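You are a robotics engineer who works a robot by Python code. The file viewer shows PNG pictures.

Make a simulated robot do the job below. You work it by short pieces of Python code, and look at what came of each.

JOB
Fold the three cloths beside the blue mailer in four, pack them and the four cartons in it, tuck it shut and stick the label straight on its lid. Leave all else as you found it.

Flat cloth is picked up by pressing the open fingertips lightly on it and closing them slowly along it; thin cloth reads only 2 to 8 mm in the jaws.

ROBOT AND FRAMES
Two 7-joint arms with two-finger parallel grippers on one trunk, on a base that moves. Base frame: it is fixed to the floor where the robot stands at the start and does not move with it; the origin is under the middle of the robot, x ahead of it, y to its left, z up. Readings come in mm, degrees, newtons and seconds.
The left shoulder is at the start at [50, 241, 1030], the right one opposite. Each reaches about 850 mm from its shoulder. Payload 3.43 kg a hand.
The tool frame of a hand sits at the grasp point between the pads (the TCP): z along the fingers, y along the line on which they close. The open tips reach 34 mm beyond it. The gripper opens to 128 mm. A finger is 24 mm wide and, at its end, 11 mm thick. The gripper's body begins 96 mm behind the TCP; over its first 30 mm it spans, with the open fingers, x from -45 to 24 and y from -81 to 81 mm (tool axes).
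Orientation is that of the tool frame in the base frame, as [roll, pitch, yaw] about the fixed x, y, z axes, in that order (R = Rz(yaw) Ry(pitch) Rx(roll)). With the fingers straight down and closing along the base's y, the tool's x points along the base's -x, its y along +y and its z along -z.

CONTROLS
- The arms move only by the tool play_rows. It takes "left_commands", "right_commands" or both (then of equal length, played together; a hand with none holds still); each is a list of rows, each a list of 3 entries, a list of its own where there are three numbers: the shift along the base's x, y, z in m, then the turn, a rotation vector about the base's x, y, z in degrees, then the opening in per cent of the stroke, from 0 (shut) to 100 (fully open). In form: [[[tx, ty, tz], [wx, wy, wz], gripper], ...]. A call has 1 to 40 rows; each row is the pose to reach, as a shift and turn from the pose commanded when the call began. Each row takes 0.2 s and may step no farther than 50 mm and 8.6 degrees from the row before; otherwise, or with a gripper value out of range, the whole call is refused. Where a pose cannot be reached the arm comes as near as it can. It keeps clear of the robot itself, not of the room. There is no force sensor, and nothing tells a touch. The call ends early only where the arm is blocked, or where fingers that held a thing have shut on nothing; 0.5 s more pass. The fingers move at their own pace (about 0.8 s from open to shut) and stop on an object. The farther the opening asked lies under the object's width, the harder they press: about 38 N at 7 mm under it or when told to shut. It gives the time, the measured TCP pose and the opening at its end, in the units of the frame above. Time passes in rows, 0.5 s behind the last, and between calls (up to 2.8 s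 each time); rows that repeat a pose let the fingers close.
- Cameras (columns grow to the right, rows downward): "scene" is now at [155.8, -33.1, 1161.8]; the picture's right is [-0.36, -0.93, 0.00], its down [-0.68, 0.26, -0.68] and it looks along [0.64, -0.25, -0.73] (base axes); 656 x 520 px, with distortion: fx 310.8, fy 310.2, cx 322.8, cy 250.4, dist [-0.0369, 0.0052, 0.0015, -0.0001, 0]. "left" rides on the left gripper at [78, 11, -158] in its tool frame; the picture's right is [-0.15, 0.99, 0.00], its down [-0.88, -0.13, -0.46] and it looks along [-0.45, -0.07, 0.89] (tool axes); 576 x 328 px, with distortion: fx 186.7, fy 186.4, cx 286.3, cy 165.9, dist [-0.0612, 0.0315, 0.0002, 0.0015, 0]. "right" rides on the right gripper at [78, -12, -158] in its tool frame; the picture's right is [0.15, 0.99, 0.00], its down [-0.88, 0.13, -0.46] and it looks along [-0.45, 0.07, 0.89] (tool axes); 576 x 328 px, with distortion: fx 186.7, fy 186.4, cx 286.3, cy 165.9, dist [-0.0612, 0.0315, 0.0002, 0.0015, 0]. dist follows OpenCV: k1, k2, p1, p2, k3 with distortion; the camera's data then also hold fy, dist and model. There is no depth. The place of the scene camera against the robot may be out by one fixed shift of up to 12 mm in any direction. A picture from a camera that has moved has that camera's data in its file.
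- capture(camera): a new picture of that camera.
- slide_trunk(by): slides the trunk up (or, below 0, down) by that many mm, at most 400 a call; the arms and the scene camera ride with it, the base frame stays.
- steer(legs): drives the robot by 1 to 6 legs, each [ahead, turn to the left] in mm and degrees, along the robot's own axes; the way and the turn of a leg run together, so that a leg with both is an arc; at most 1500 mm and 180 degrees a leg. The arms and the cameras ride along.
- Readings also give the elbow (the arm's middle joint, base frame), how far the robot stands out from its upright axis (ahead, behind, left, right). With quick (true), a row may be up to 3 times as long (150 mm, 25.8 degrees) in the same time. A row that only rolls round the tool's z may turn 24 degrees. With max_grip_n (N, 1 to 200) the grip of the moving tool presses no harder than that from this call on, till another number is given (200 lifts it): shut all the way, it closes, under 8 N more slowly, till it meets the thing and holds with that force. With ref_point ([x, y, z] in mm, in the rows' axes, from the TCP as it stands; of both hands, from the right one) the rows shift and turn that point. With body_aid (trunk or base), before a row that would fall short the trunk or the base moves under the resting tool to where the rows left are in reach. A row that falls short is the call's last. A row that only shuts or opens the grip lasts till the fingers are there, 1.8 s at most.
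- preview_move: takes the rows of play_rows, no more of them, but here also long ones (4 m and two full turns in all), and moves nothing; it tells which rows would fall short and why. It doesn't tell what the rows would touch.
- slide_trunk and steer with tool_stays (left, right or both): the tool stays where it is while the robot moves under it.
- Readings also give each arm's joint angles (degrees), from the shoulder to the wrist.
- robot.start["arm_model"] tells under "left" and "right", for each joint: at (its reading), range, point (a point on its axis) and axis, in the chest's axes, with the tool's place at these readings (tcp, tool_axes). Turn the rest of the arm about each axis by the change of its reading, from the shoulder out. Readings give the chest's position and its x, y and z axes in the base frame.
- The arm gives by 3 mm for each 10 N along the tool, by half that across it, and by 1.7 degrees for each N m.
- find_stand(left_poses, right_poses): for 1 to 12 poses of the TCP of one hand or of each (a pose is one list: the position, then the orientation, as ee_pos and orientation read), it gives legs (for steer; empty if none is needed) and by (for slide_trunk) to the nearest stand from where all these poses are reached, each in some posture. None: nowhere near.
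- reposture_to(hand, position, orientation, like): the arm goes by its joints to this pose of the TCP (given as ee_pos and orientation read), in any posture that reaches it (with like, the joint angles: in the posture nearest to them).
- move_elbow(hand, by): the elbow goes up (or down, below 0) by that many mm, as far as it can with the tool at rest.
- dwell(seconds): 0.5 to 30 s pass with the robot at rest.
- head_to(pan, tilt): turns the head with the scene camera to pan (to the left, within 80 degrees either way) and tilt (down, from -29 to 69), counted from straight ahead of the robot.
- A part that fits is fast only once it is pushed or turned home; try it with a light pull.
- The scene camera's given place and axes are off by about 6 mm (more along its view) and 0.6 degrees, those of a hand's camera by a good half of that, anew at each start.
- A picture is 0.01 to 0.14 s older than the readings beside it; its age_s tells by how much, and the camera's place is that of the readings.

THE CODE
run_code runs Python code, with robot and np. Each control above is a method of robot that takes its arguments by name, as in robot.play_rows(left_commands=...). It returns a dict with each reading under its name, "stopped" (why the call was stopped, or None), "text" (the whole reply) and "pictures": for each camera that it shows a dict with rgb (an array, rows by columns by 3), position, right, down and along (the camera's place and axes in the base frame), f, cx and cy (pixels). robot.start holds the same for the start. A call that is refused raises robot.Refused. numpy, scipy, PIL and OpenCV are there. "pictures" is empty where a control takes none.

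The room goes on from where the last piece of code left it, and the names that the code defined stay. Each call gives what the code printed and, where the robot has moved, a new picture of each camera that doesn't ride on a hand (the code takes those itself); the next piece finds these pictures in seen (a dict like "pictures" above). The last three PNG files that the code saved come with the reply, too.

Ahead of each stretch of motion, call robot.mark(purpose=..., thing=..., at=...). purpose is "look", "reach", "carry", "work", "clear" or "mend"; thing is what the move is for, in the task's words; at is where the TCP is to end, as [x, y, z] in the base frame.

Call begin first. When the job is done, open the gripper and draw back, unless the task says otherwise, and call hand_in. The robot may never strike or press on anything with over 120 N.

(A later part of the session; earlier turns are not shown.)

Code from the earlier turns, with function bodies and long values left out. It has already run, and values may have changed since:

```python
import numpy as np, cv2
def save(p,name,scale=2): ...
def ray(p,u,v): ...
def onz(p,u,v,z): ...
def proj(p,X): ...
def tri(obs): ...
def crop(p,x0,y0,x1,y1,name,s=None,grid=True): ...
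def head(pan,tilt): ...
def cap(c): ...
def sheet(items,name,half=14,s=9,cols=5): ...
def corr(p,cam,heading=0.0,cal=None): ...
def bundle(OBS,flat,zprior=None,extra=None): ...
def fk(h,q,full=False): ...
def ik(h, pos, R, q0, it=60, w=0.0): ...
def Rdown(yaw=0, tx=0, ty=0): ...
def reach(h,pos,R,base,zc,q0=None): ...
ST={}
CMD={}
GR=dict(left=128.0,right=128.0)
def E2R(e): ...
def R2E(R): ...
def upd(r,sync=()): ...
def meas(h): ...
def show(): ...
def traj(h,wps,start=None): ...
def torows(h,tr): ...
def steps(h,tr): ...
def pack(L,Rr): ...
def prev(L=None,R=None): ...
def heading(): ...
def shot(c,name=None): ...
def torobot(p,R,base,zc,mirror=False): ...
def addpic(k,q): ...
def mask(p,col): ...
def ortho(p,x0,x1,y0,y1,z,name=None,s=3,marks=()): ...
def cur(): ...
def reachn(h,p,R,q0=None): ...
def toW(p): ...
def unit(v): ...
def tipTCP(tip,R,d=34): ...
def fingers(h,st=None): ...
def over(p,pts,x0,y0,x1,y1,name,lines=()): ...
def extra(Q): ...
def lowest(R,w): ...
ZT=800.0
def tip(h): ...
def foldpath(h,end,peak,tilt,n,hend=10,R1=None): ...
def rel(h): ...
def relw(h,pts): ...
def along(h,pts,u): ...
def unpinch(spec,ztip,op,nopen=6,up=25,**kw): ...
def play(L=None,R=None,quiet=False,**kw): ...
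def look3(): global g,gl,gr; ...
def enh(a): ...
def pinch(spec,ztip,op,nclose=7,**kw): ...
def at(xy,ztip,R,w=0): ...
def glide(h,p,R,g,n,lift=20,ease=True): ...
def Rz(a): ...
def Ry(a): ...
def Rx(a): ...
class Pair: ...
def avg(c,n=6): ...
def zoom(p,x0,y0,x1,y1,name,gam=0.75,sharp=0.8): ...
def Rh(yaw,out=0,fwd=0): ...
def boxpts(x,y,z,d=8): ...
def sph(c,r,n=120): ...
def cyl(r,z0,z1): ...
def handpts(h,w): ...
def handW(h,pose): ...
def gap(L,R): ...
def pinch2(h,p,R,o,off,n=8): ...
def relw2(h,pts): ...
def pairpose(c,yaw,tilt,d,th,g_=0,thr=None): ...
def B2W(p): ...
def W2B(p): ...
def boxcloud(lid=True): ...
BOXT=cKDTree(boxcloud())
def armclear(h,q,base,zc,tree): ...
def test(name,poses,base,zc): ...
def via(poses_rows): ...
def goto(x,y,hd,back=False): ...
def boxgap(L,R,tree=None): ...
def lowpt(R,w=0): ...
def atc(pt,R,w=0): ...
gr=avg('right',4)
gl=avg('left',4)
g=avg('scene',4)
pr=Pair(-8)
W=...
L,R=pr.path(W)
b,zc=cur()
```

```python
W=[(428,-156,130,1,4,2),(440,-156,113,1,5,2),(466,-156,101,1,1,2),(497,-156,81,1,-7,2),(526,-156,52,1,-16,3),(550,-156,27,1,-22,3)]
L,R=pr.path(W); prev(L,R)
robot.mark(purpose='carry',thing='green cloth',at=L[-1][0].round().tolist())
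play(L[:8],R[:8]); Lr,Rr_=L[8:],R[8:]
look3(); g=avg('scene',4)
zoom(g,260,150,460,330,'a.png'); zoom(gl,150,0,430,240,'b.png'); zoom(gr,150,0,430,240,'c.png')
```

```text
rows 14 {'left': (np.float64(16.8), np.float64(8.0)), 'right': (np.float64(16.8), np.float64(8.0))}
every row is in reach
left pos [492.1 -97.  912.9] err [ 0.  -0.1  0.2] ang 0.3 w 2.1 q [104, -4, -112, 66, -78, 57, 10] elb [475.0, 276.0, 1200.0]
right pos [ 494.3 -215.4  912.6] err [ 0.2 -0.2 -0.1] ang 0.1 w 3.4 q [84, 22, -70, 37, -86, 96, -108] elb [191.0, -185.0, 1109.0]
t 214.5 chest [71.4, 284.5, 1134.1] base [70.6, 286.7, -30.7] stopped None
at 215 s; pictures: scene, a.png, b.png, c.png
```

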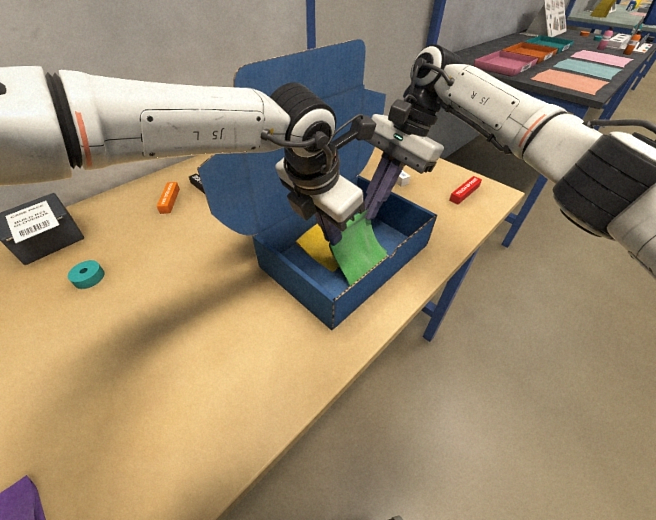

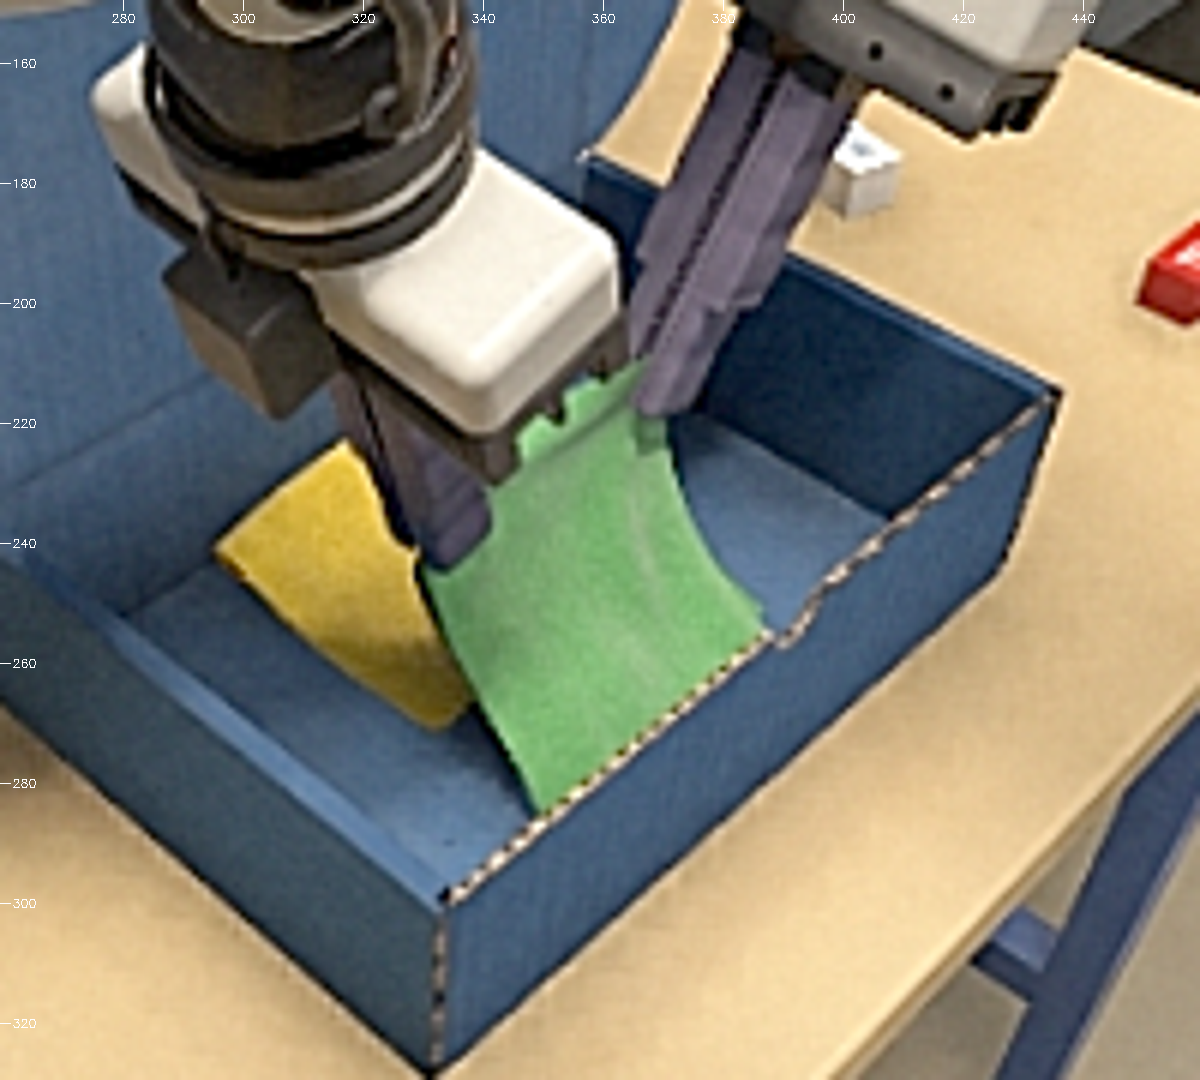

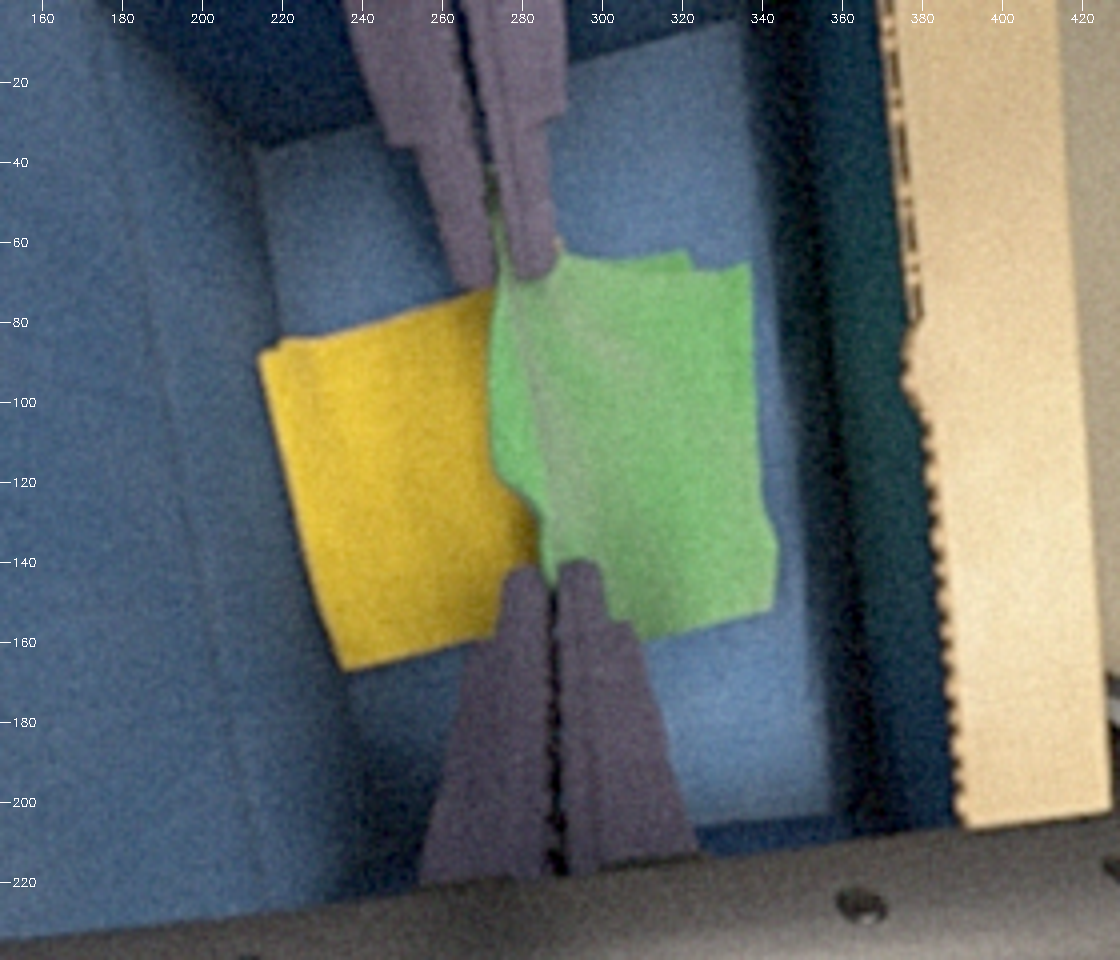

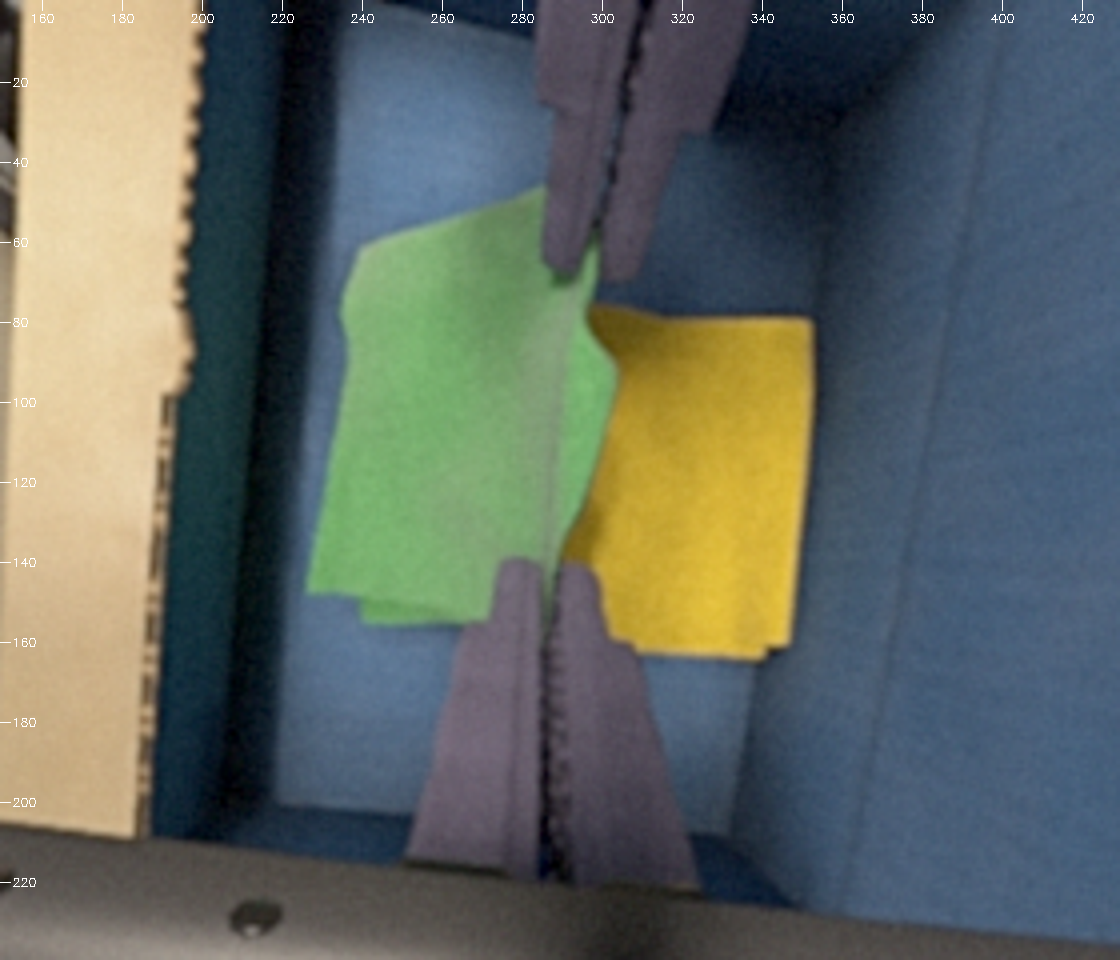

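```python
pr=Pair(-7)
W=[(528,-156,68,1,-15,2),(552,-156,46,1,-23,2),(563,-156,24,1,-28,2)]
L,R=pr.path(W); print(boxgap(L,R))
robot.mark(purpose='carry',thing='green cloth',at=L[-1][0].round().tolist())
play(L,R)
look3(); g=avg('scene',4)
zoom(g,260,150,460,330,'a.png'); zoom(gl,150,0,430,240,'b.png'); zoom(gr,150,0,430,240,'c.png')
```

```text
[[33, 27, 24, 22, 22, 23], [34, 29, 25, 23, 23, 20]]
left pos [547.2 -97.2 852.1] err [ 0.2 -0.1 -0.1] ang 0.1 w 2.1 q [100, -10, -123, 66, -103, 52, 25] elb [461.0, 253.0, 1176.0]
right pos [ 548.7 -215.9  852.9] err [-0.3 -0.5  0.7] ang 0.2 w 3.4 q [72, 26, -64, 44, -84, 72, -118] elb [165.0, -193.0, 1056.0]
t 216.2 chest [71.3, 284.6, 1134.9] base [70.6, 286.7, -30.7] stopped None
at 216 s; pictures: scene, a.png, b.png, c.png
```

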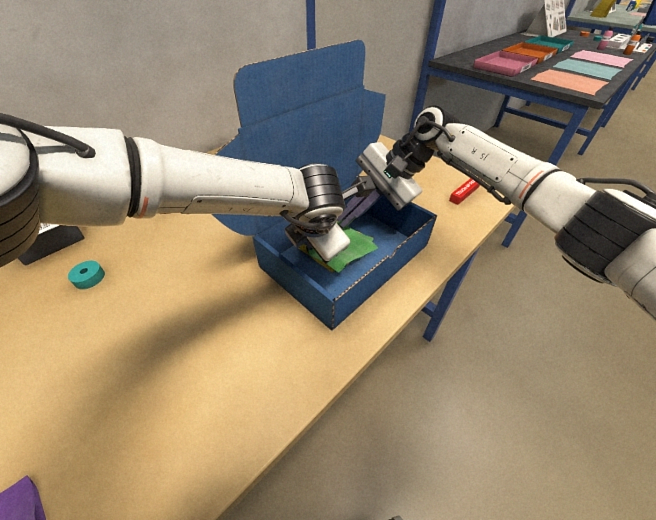

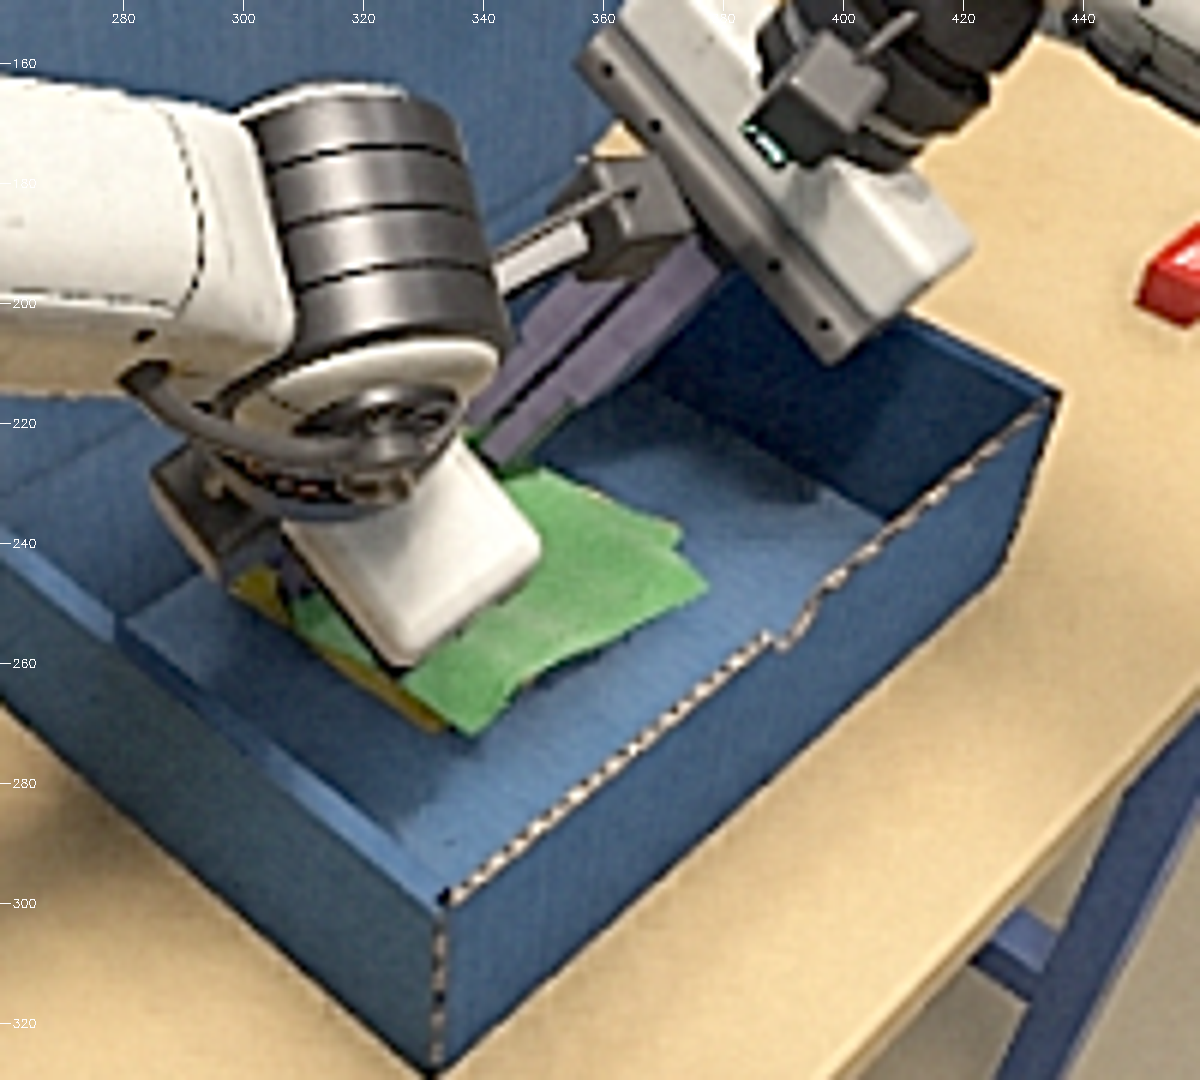

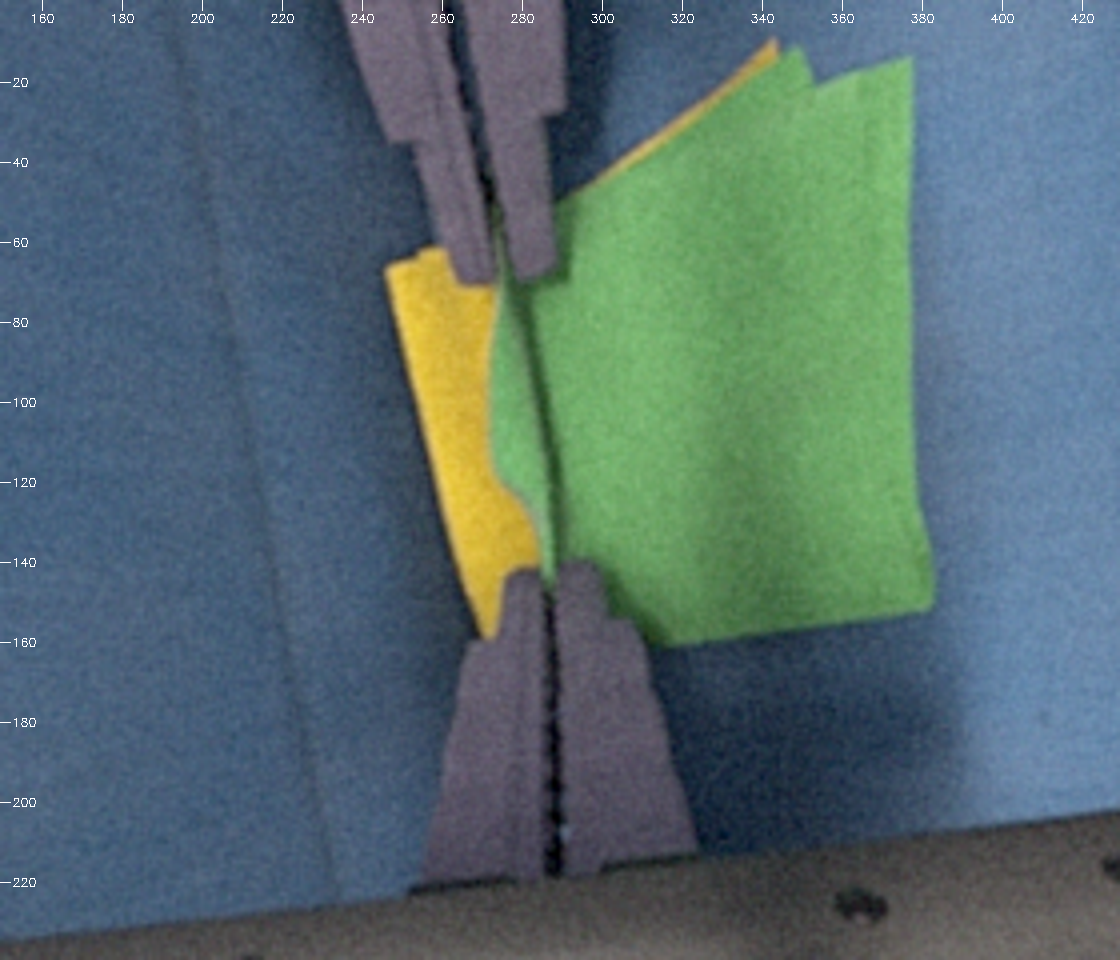

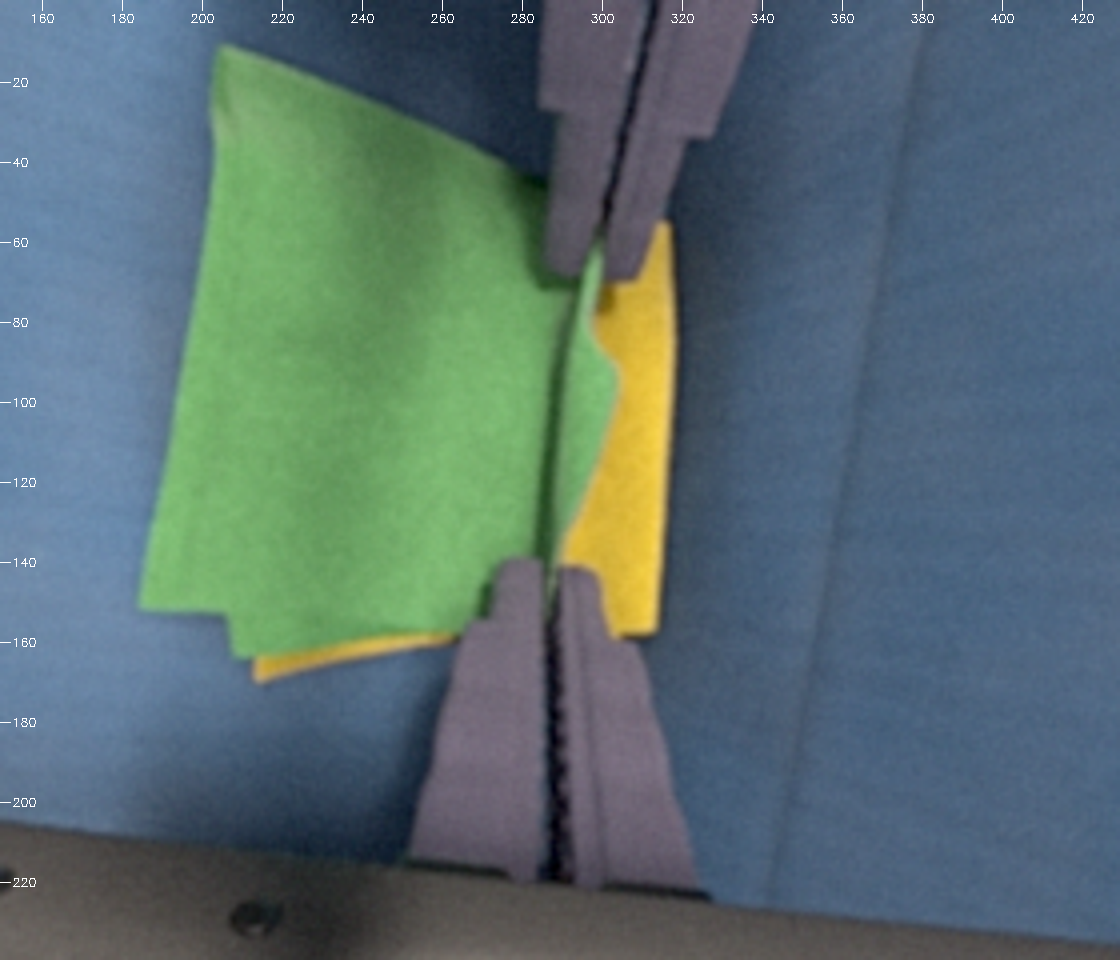

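```python
print(tri([(gl,382,152),(gr,205,11),(g,338,272)]))
print(tri([(gl,378,13),(gr,184,151),(g,377.5,247.5)]))
print(tri([(gl,350,11),(gr,208,163),(g,372,237)]))
print(tri([(gl,382.5,137),(gr,202.5,27)]))
gl=avg('left',5);gr=avg('right',5);g=avg('scene',10)
zoom(g,295,220,385,285,'a.png',gam=0.6)
ortho(gl,420,620,-260,-60,815,'b.png',s=4);ortho(gr,420,620,-260,-60,815,'c.png',s=4)
```

```text
(array([470.7, -99.9, 820.4]), [1.3, 1.3, 0.8])
(array([ 466.7, -217.4,  810.5]), [0.8, 1.4, 1.5])
(array([ 487.8, -224. ,  821.1]), [2.0, 2.8, 3.0])
(array([ 469.7, -111.5,  815.4]), [0.4, 0.4])
at 216 s; pictures: a.png, b.png, c.png
```

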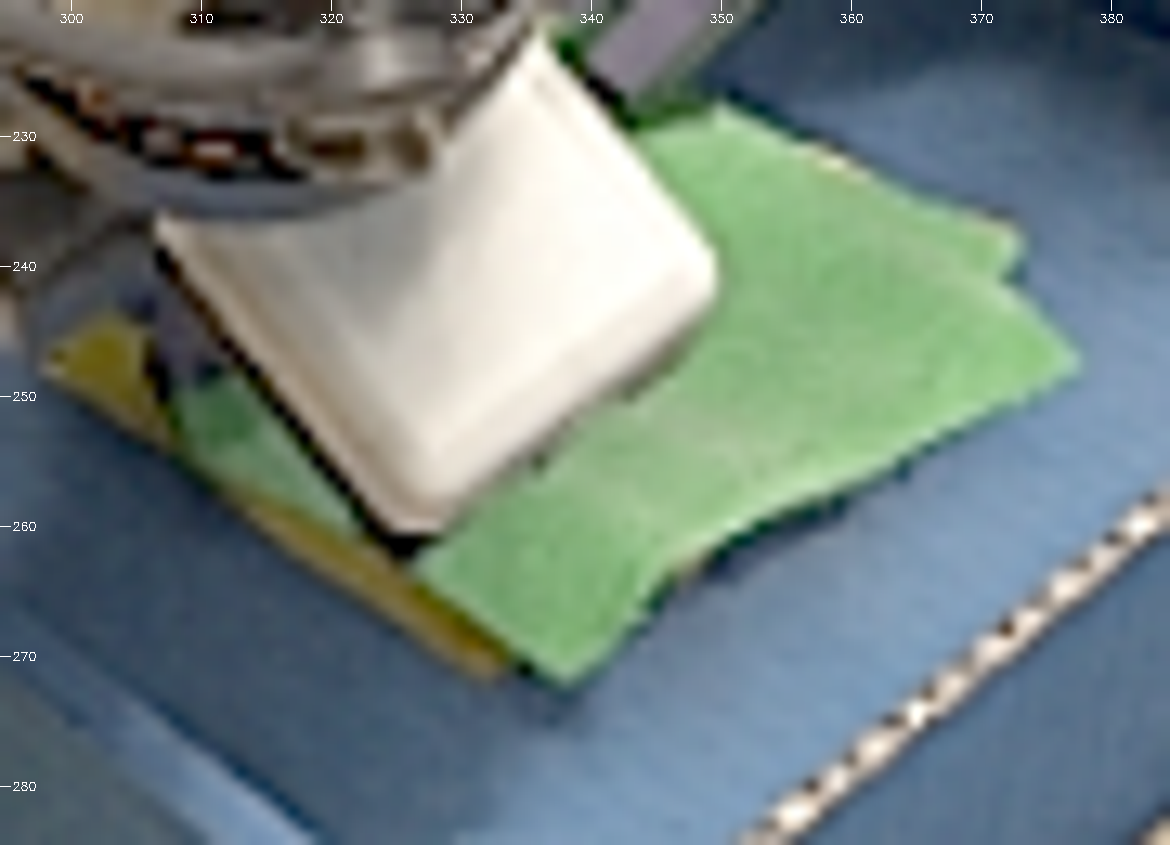

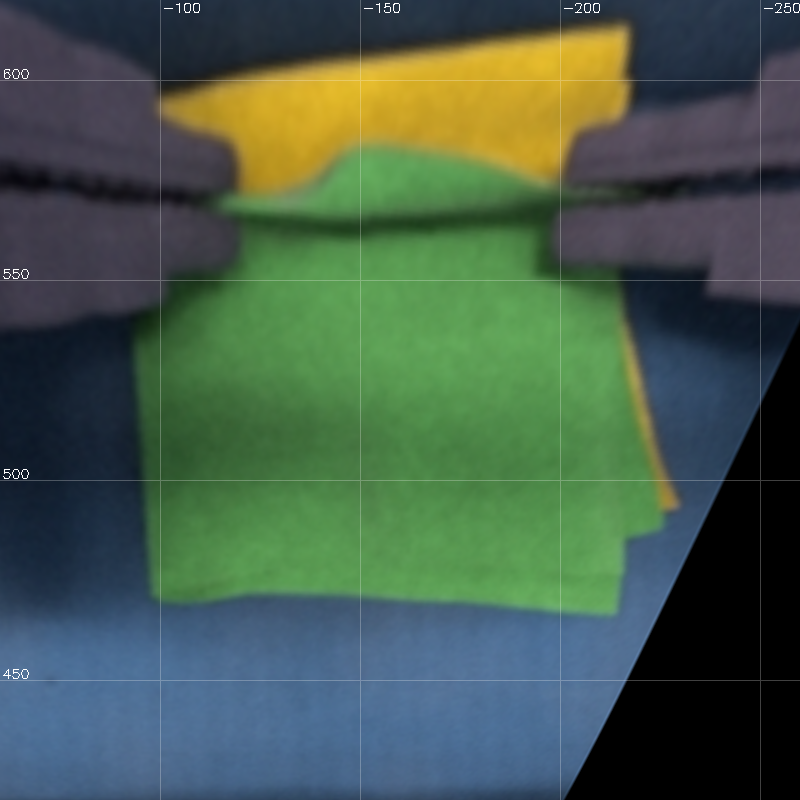

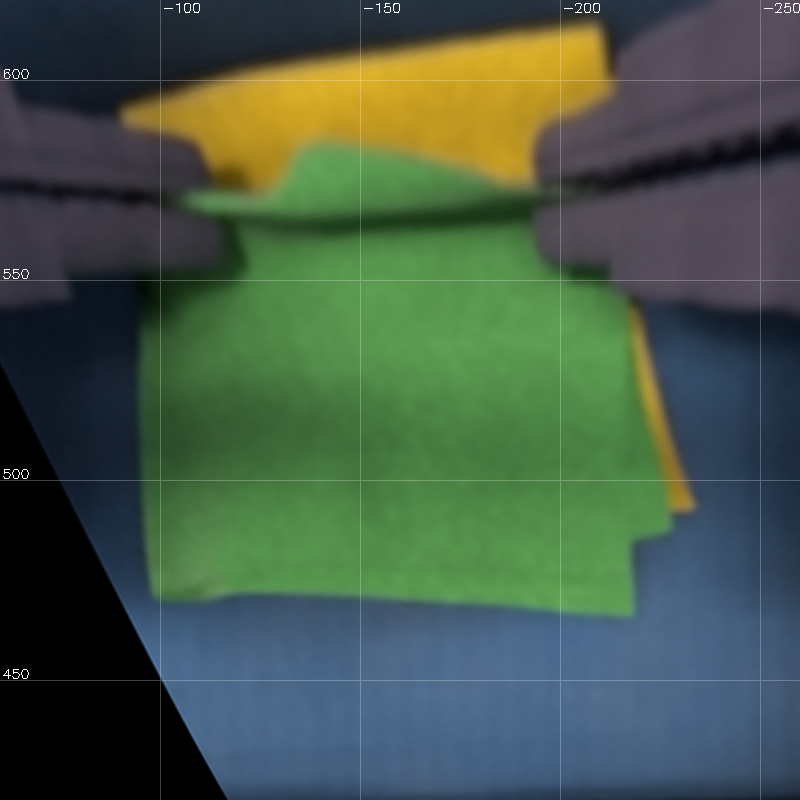

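```python
pr=Pair(-28)
W=[(563,-156,23,1,-28,3,14),(575,-156,25,1,-33,2,14),(574,-156,42,1,-33,2,14),(520,-156,115,1,-22,4,20)]
L,R=pr.path(W); print(boxgap(L,R))
robot.mark(purpose='clear',thing='green cloth',at=L[-1][0].round().tolist())
play(L,R)
look3(); gl=avg('left',4);gr=avg('right',4);g=avg('scene',6)
zoom(g,280,195,400,285,'a.png',gam=0.6)
ortho(gl,420,620,-260,-60,818,'b.png',s=4);ortho(gr,420,620,-260,-60,818,'c.png',s=4)
```

```text
[[23, 22, 20, 14, 9, 9, 10, 13, 24, 40, 51], [20, 20, 20, 15, 9, 10, 10, 14, 25, 41, 53]]
left pos [506.9 -96.3 945. ] err [-0.1  0.8  0.4] ang 0.3 w 18.3 q [106, -5, -109, 72, -96, 63, 20] elb [469.0, 274.0, 1214.0]
right pos [ 509.1 -215.5  944.5] err [ 0.  -0.2 -0.1] ang 0.1 w 18.7 q [80, 33, -65, 55, -84, 85, -106] elb [143.0, -216.0, 1098.0]
t 219.1 chest [71.4, 284.4, 1135.0] base [70.6, 286.7, -30.7] stopped None
at 219 s; pictures: scene, a.png, b.png, c.png
```

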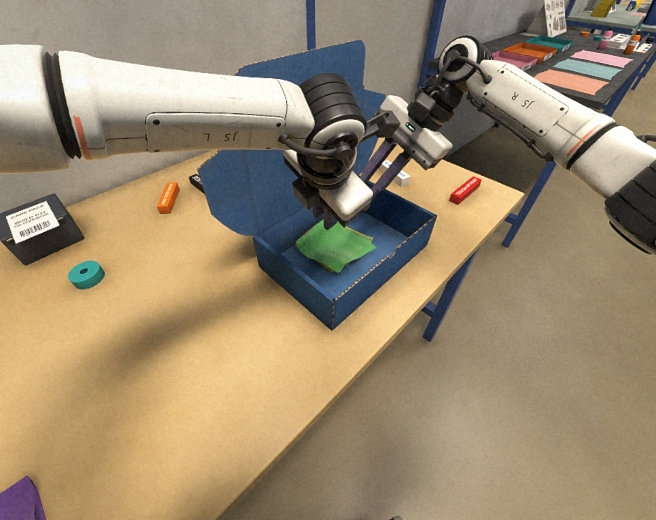

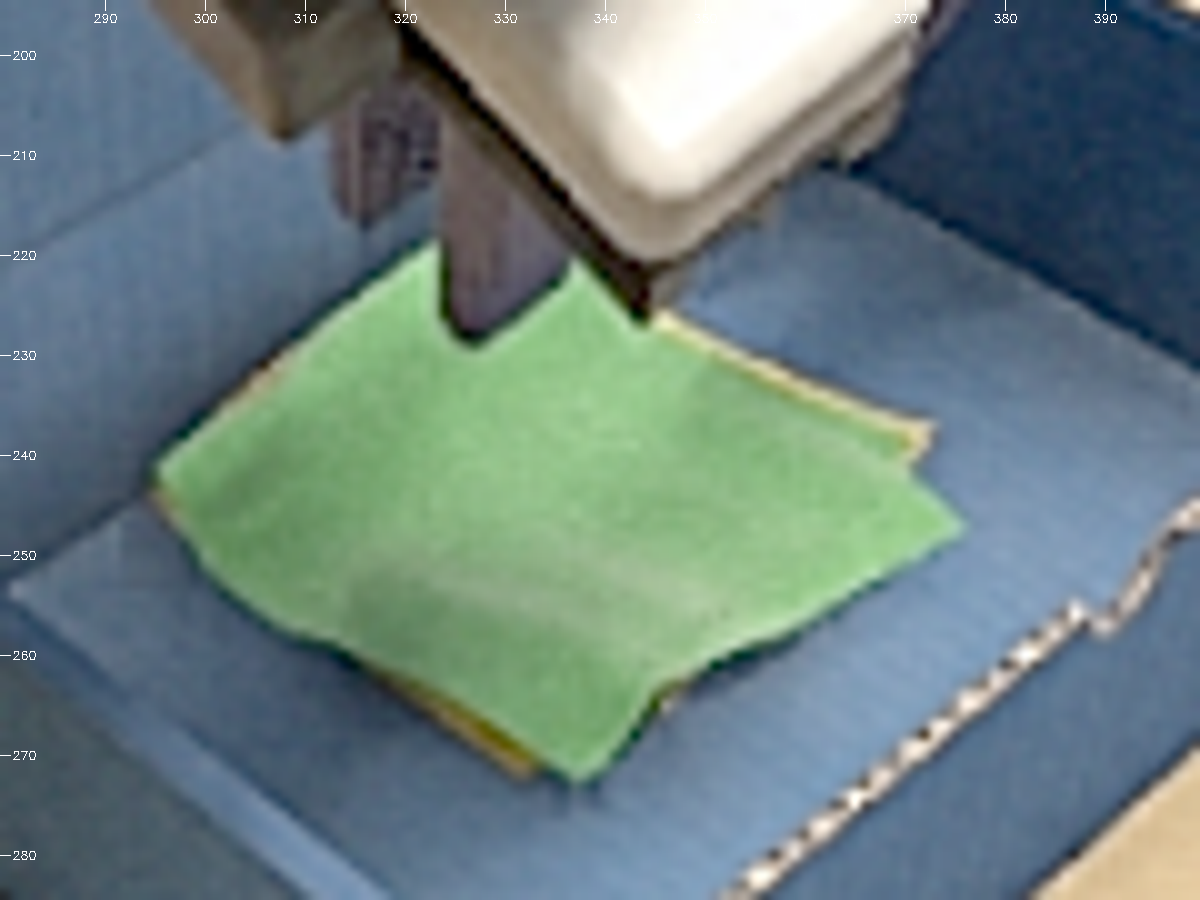

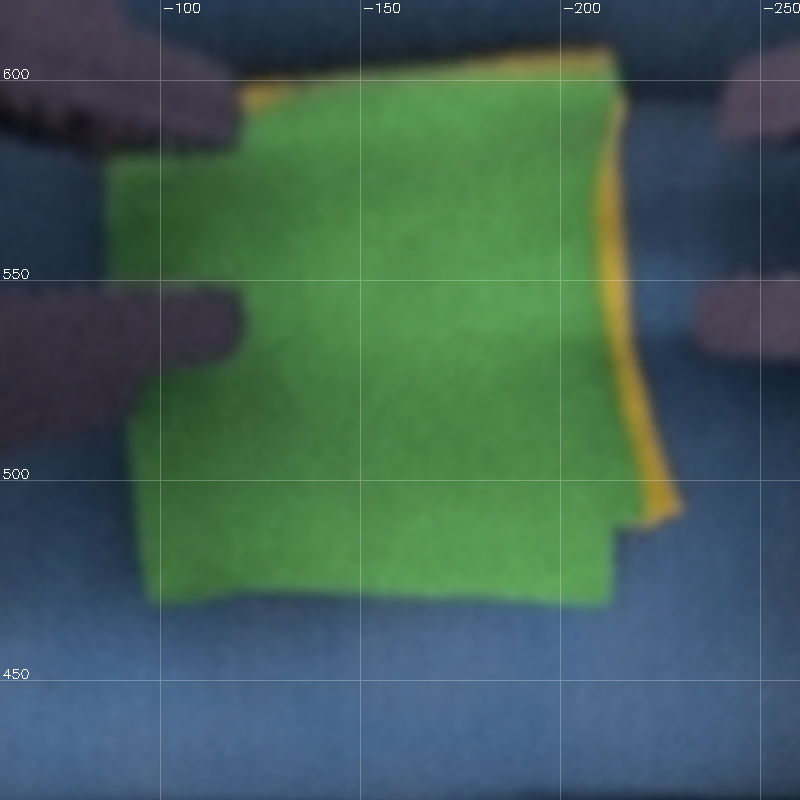

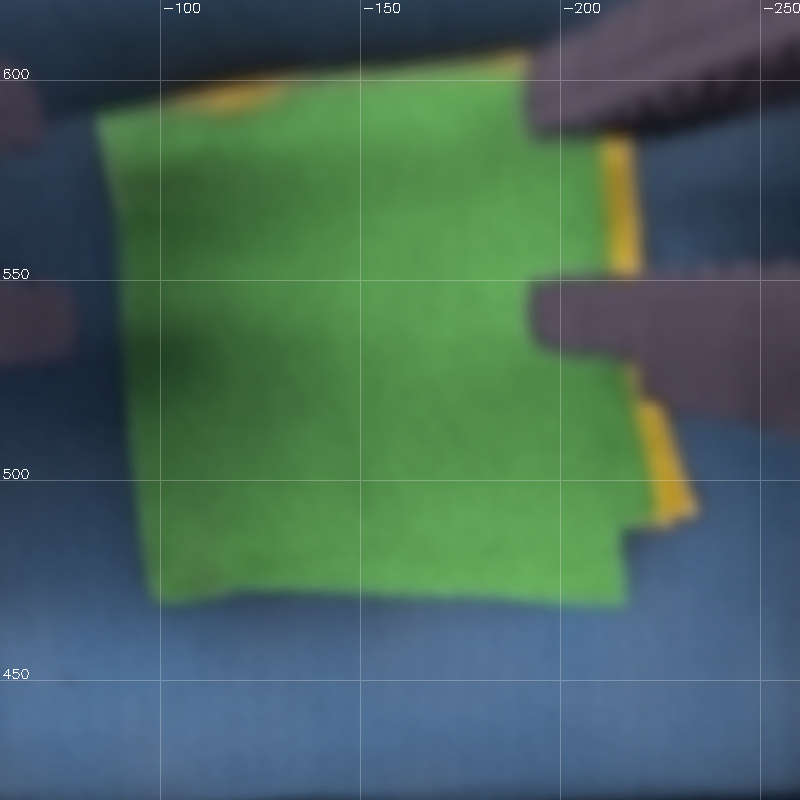

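```python
b,zc=cur()
for hd in (25,32,40,48):
    for h_ in (0,200):
        test(f'{hd} h{h_}',pairpose((445,538,ZT+h_+3),91,0,95,20,56),(b[0],b[1],hd),zc)
def rotpose(po,ang,b):
    o=np.array([b[0],b[1],0]); return (Rz(ang)@(po[0]-o)+o,Rz(ang)@po[1],po[2])
Pf=pairpose((445,538,ZT+125),91,0,95,20,56)
for hd in np.linspace(b[2],35,8):
    test('%.0f'%hd,[rotpose(p,hd-35,b) for p in Pf],(b[0],b[1],hd),zc)
```

```text
25 h0      | l [82, 40, -98, 129, -122, 76, 69] e0/0 arm510 hand455 ch262 | r [82, -7, -93, 39, -75, 90, -111] e0/0 arm176 hand404 ch451
25 h200    | l [115, 40, -90, 125, -83, 82, 63] e0/0 arm537 hand457 ch262 | r [104, -9, -94, 34, -57, 105, -109] e0/0 arm211 hand406 ch451
32 h0      | l [83, 32, -99, 122, -120, 73, 65] e0/0 arm513 hand455 ch275 | r [83, 8, -94, 55, -73, 87, -103] e0/0 arm140 hand404 ch453
32 h200    | l [114, 32, -90, 119, -83, 80, 58] e0/0 arm539 hand457 ch275 | r [106, 6, -96, 52, -55, 101, -101] e0/0 arm183 hand406 ch453
40 h0      | l [84, 22, -100, 115, -117, 71, 59] e0/0 arm511 hand455 ch285 | r [83, 22, -93, 69, -74, 84, -96] e0/0 arm123 hand404 ch447
40 h200    | l [113, 23, -90, 112, -83, 78, 53] e0/0 arm540 hand457 ch285 | r [107, 21, -97, 66, -55, 98, -93] e0/0 arm161 hand406 ch447
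48 h0      | l [85, 13, -100, 108, -114, 69, 53] e0/0 arm512 hand455 ch287 | r [82, 36, -92, 81, -75, 82, -91] e0/0 arm115 hand404 ch432
48 h200    | l [112, 14, -89, 105, -82, 76, 47] e0/0 arm540 hand457 ch287 | r [108, 34, -96, 78, -56, 96, -87] e0/0 arm153 hand406 ch432
-31        | l [103, 29, -94, 121, -97, 76, 61] e0/0 arm200 hand84 ch280 | r [98, 14, -95, 62, -62, 93, -97] e0/0 arm42 hand16 ch452
-21        | l [103, 29, -94, 121, -97, 76, 61] e0/0 arm221 hand136 ch280 | r [98, 14, -95, 62, -62, 93, -97] e0/0 arm-8 hand2 ch452
-12        | l [103, 29, -94, 121, -97, 76, 61] e0/0 arm258 hand169 ch280 | r [98, 14, -95, 62, -62, 93, -97] e0/0 arm27 hand2 ch452
-3         | l [103, 29, -94, 121, -97, 76, 61] e0/0 arm305 hand220 ch280 | r [98, 14, -95, 62, -62, 93, -97] e0/0 arm58 hand58 ch452
7          | l [103, 29, -94, 121, -97, 76, 61] e0/0 arm357 hand281 ch280 | r [98, 14, -95, 62, -62, 93, -97] e0/0 arm69 hand143 ch452
16         | l [103, 29, -94, 121, -97, 76, 61] e0/0 arm412 hand341 ch280 | r [98, 14, -95, 62, -62, 93, -97] e0/0 arm75 hand231 ch452
26         | l [103, 29, -94, 121, -97, 76, 61] e0/0 arm467 hand397 ch280 | r [98, 14, -95, 62, -62, 93, -97] e0/0 arm96 hand319 ch452
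35         | l [103, 29, -94, 121, -97, 76, 61] e0/0 arm522 hand455 ch280 | r [98, 14, -95, 62, -62, 93, -97] e0/0 arm147 hand404 ch452
at 219 s; pictures: none, as the robot has not moved
```

```python
def relpair(rad,bear,h,ryaw,tilt,op,b,hd=None):
    hd=b[2] if hd is None else hd; a=np.radians(hd+bear)
    return pairpose((b[0]+rad*np.cos(a),b[1]+rad*np.sin(a),ZT+h),hd+ryaw,tilt,95,20,op)
for hd in np.linspace(b[2],35,8):
    test('%.0f'%hd,relpair(385,-8,140,36,-3,40,b,hd),(b[0],b[1],hd),zc)
print()
for hd in np.linspace(b[2],35,8):
    test('%.0f'%hd,relpair(385,-8,210,36,-3,0,b,hd),(b[0],b[1],hd),zc)
```

```text
-31        | l [106, 24, -92, 127, -93, 74, 50] e0/0 arm243 hand108 ch233 | r [98, 41, -89, 103, -66, 83, -65] e0/0 arm188 hand51 ch354
-21        | l [106, 24, -92, 127, -93, 74, 50] e0/0 arm264 hand146 ch233 | r [98, 41, -89, 103, -66, 83, -65] e0/0 arm129 hand62 ch354
-12        | l [106, 24, -92, 127, -93, 74, 50] e0/0 arm288 hand190 ch233 | r [98, 41, -89, 103, -66, 83, -65] e0/0 arm86 hand45 ch354
-3         | l [106, 24, -92, 127, -93, 74, 50] e0/0 arm323 hand238 ch233 | r [98, 41, -89, 103, -66, 83, -65] e0/0 arm84 hand59 ch354
7          | l [106, 24, -92, 127, -93, 74, 50] e0/0 arm364 hand275 ch233 | r [98, 41, -89, 103, -66, 83, -65] e0/0 arm75 hand101 ch354
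16         | l [106, 24, -92, 127, -93, 74, 50] e0/0 arm408 hand323 ch233 | r [98, 41, -89, 103, -66, 83, -65] e0/0 arm51 hand158 ch354
26         | l [106, 24, -92, 127, -93, 74, 50] e0/0 arm455 hand376 ch233 | r [98, 41, -89, 103, -66, 83, -65] e0/0 arm20 hand218 ch354
35         | l [106, 24, -92, 127, -93, 74, 50] e0/0 arm501 hand431 ch233 | r [98, 41, -89, 103, -66, 83, -65] e0/0 arm35 hand287 ch354

-31        | l [115, 24, -87, 122, -80, 77, 46] e0/0 arm275 hand157 ch233 | r [107, 39, -89, 99, -58, 88, -65] e0/0 arm205 hand121 ch354
-21        | l [115, 24, -87, 122, -80, 77, 46] e0/0 arm293 hand187 ch233 | r [107, 39, -89, 99, -58, 88, -65] e0/0 arm152 hand92 ch354
-12        | l [115, 24, -87, 122, -80, 77, 46] e0/0 arm315 hand209 ch233 | r [107, 39, -89, 99, -58, 88, -65] e0/0 arm117 hand66 ch354
-3         | l [115, 24, -87, 122, -80, 77, 46] e0/0 arm346 hand244 ch233 | r [107, 39, -89, 99, -58, 88, -65] e0/0 arm111 hand83 ch354
7          | l [115, 24, -87, 122, -80, 77, 46] e0/0 arm384 hand290 ch233 | r [107, 39, -89, 99, -58, 88, -65] e0/0 arm96 hand122 ch354
16         | l [115, 24, -87, 122, -80, 77, 46] e0/0 arm427 hand342 ch233 | r [107, 39, -89, 99, -58, 88, -65] e0/0 arm68 hand177 ch354
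26         | l [115, 24, -87, 122, -80, 77, 46] e0/0 arm471 hand394 ch233 | r [107, 39, -89, 99, -58, 88, -65] e0/0 arm39 hand233 ch354
35         | l [115, 24, -87, 122, -80, 77, 46] e0/0 arm516 hand440 ch233 | r [107, 39, -89, 99, -58, 88, -65] e0/0 arm74 hand299 ch354
at 219 s; pictures: none, as the robot has not moved
```

```python
b,zc=cur()
PT=relpair(385,-8,200,36,-3,50,b)
Pm=pairpose((440,-60,ZT+175),3,-12,95,20,35)
L,R=via([(Pm,4),(PT,4)])
print(boxgap(L,R))
robot.mark(purpose='reach',thing='purple cloth',at=L[-1][0].round().tolist())
play(L,R)
def sweep(h0,h1,n=12,tree=None):
    tree=tree or BOXT; b,zc=cur()
    for hd in np.linspace(h0,h1,n):
        s='%.0f'%hd
        for h in('left','right'):
            po=rotpose((*CMD[h],GR[h]),hd-b[2],b)
            s+=f' | {h} arm {armclear(h,np.array(ST[h+"_joint angles"]),(b[0],b[1],hd),zc,tree)} hand {tree.query(handW(h,po))[0].min():.0f}'
        print(s)
sweep(-30,40)
```

```text
[[63, 62, 68, 79, 94, 113, 132, 149], [66, 77, 76, 81, 89, 100, 109, 111]]
left pos [ 364.8  102.6 1031.9] err [ 0.5  0.9 -0. ] ang 0.5 w 50.2 q [121, 25, -94, 123, -78, 70, 46] elb [510.0, 433.0, 1281.0]
right pos [ 375.2  -16.5 1031.7] err [ 0.2 -0.5 -0.2] ang 0.2 w 49.8 q [89, 37, -67, 99, -70, 100, -59] elb [127.0, -227.0, 1137.0]
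t 221.1 chest [71.6, 284.5, 1133.9] base [70.6, 286.7, -30.7] stopped None
-30 | left arm 277 hand 152 | right arm 195 hand 111
-24 | left arm 286 hand 171 | right arm 158 hand 104
-17 | left arm 298 hand 184 | right arm 126 hand 76
-11 | left arm 316 hand 203 | right arm 107 hand 60
-5 | left arm 338 hand 233 | right arm 96 hand 75
2 | left arm 363 hand 266 | right arm 84 hand 97
8 | left arm 390 hand 294 | right arm 68 hand 126
15 | left arm 419 hand 325 | right arm 50 hand 165
21 | left arm 449 hand 358 | right arm 28 hand 200
27 | left arm 479 hand 394 | right arm 12 hand 241
34 | left arm 510 hand 431 | right arm 18 hand 287
40 | left arm 540 hand 462 | right arm 58 hand 334
at 221 s; pictures: scene
```

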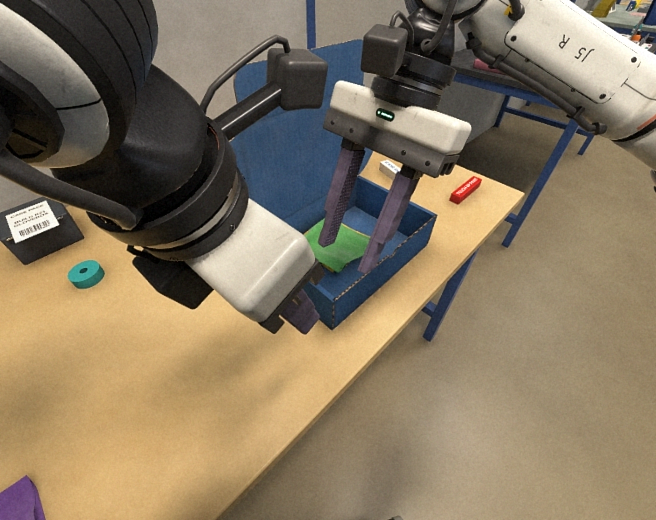

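```python
robot.mark(purpose='reach',thing='purple cloth',at=[380,560,1030])
r=robot.steer(legs=[[-35,68]]); upd(r,sync=('left','right')); show(); print(r['text'][:300])
look3(); gl=avg('left',3); gr=avg('right',3)
ortho(gl,340,560,380,700,802,'a.png',s=3);ortho(gr,340,560,380,700,802,'b.png',s=3)
```

```text
left pos [ 312.   492.6 1031.5] err [0. 0. 0.] ang 0.0 w 50.2 q [120, 24, -94, 123, -78, 71, 45] elb [55.0, 745.0, 1280.0]
right pos [ 426.5  460.4 1031.7] err [0. 0. 0.] ang 0.0 w 49.8 q [89, 37, -67, 99, -70, 100, -59] elb [536.0, 153.0, 1137.0]
t 224.7 chest [37.6, 283.0, 1133.9] base [36.5, 288.4, 38.5] stopped None
time_s: 224.7
left_ee_pos: [312.0, 492.6, 1031.5]
left_orientation: [-176.9, -20.0, -16.5]
left_width: 50.2
left_joint angles: [120.4, 24.5, -93.6, 122.9, -78.0, 70.6, 45.2]
left_elbow: [55.0, 745.0, 1280.0]
right_ee_pos: [426.5, 460.4, 1031.7]
right_orientation: [177.1, -20.1, 165.6]
right_width: 4
at 225 s; pictures: scene, a.png, b.png
```

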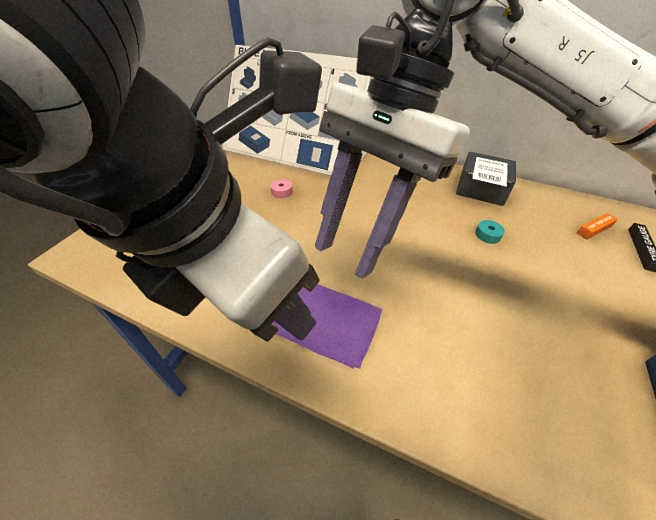

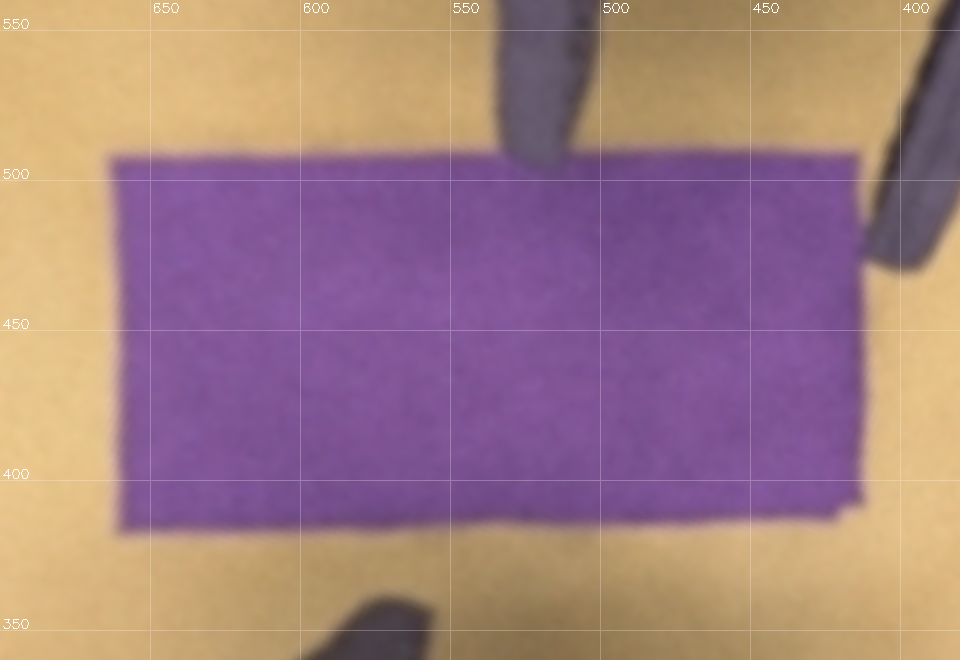

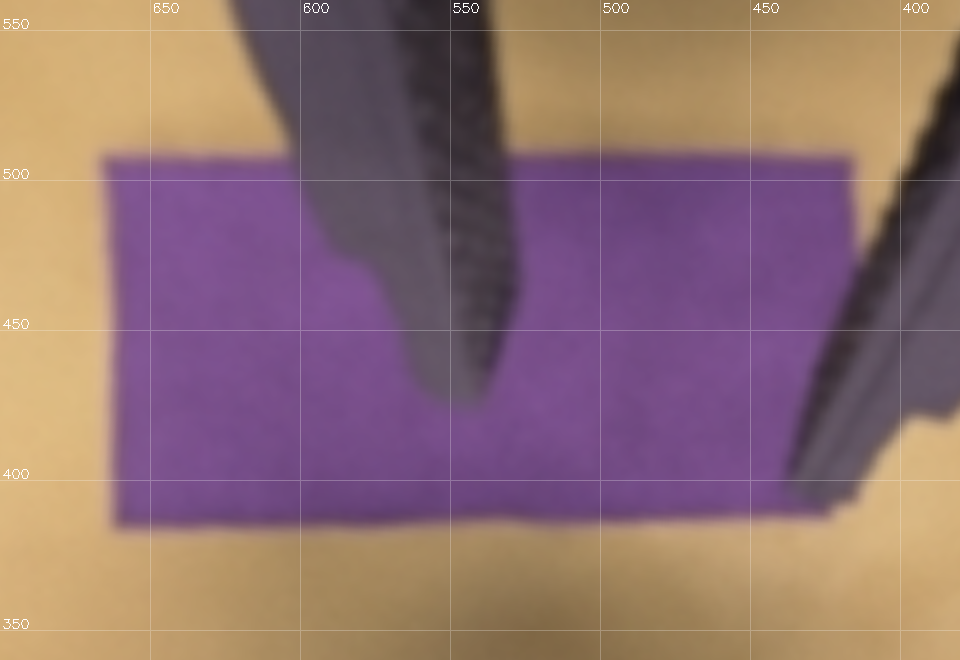

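```python
Pa=pairpose((447,536,ZT+60),90.7,0,93,20,56)
P=pairpose((447,536,ZT),90.7,0,93,20,56)
T={}
for h,pa,p_ in zip(('left','right'),Pa,P):
    R_=p_[1]; p=at((p_[0]+34*R_[:,2])[:2],798.8,R_,56)
    tr=traj(h,[(pa[0],R_,56,5),(p+[0,0,9],R_,56,2),(p,R_,56,2),(p,R_,56,1)])
    tr+=[(p,R_,56*(1-k/10)) for k in range(1,11)]+[(p,R_,0)]*2
    T[h]=tr
print(gap(T['left'],T['right']))
robot.mark(purpose='reach',thing='purple cloth',at=T['left'][-1][0].round().tolist())
play(T['left'],T['right'])
look3()
zoom(gl,100,0,480,260,'a.png'); zoom(gr,100,0,480,260,'b.png')
```

```text
[26, 26, 26, 25, 25, 25, 25, 25, 25, 25, 25, 25, 25, 25, 25, 25, 25, 25, 25, 25, 25, 25]
left pos [389.4 534.9 837.2] err [ 0.5 -0.4  2.7] ang 0.3 w 9.2 q [99, 16, -114, 108, -107, 56, 62] elb [122.0, 741.0, 1175.0]
right pos [504.8 536.9 836.9] err [-0.3  0.2  2.4] ang 0.4 w 2.5 q [76, 18, -78, 58, -86, 94, -102] elb [503.0, 248.0, 1066.0]
t 232.9 chest [37.1, 282.6, 1135.0] base [36.5, 288.3, 38.5] stopped None
at 233 s; pictures: scene, a.png, b.png
```

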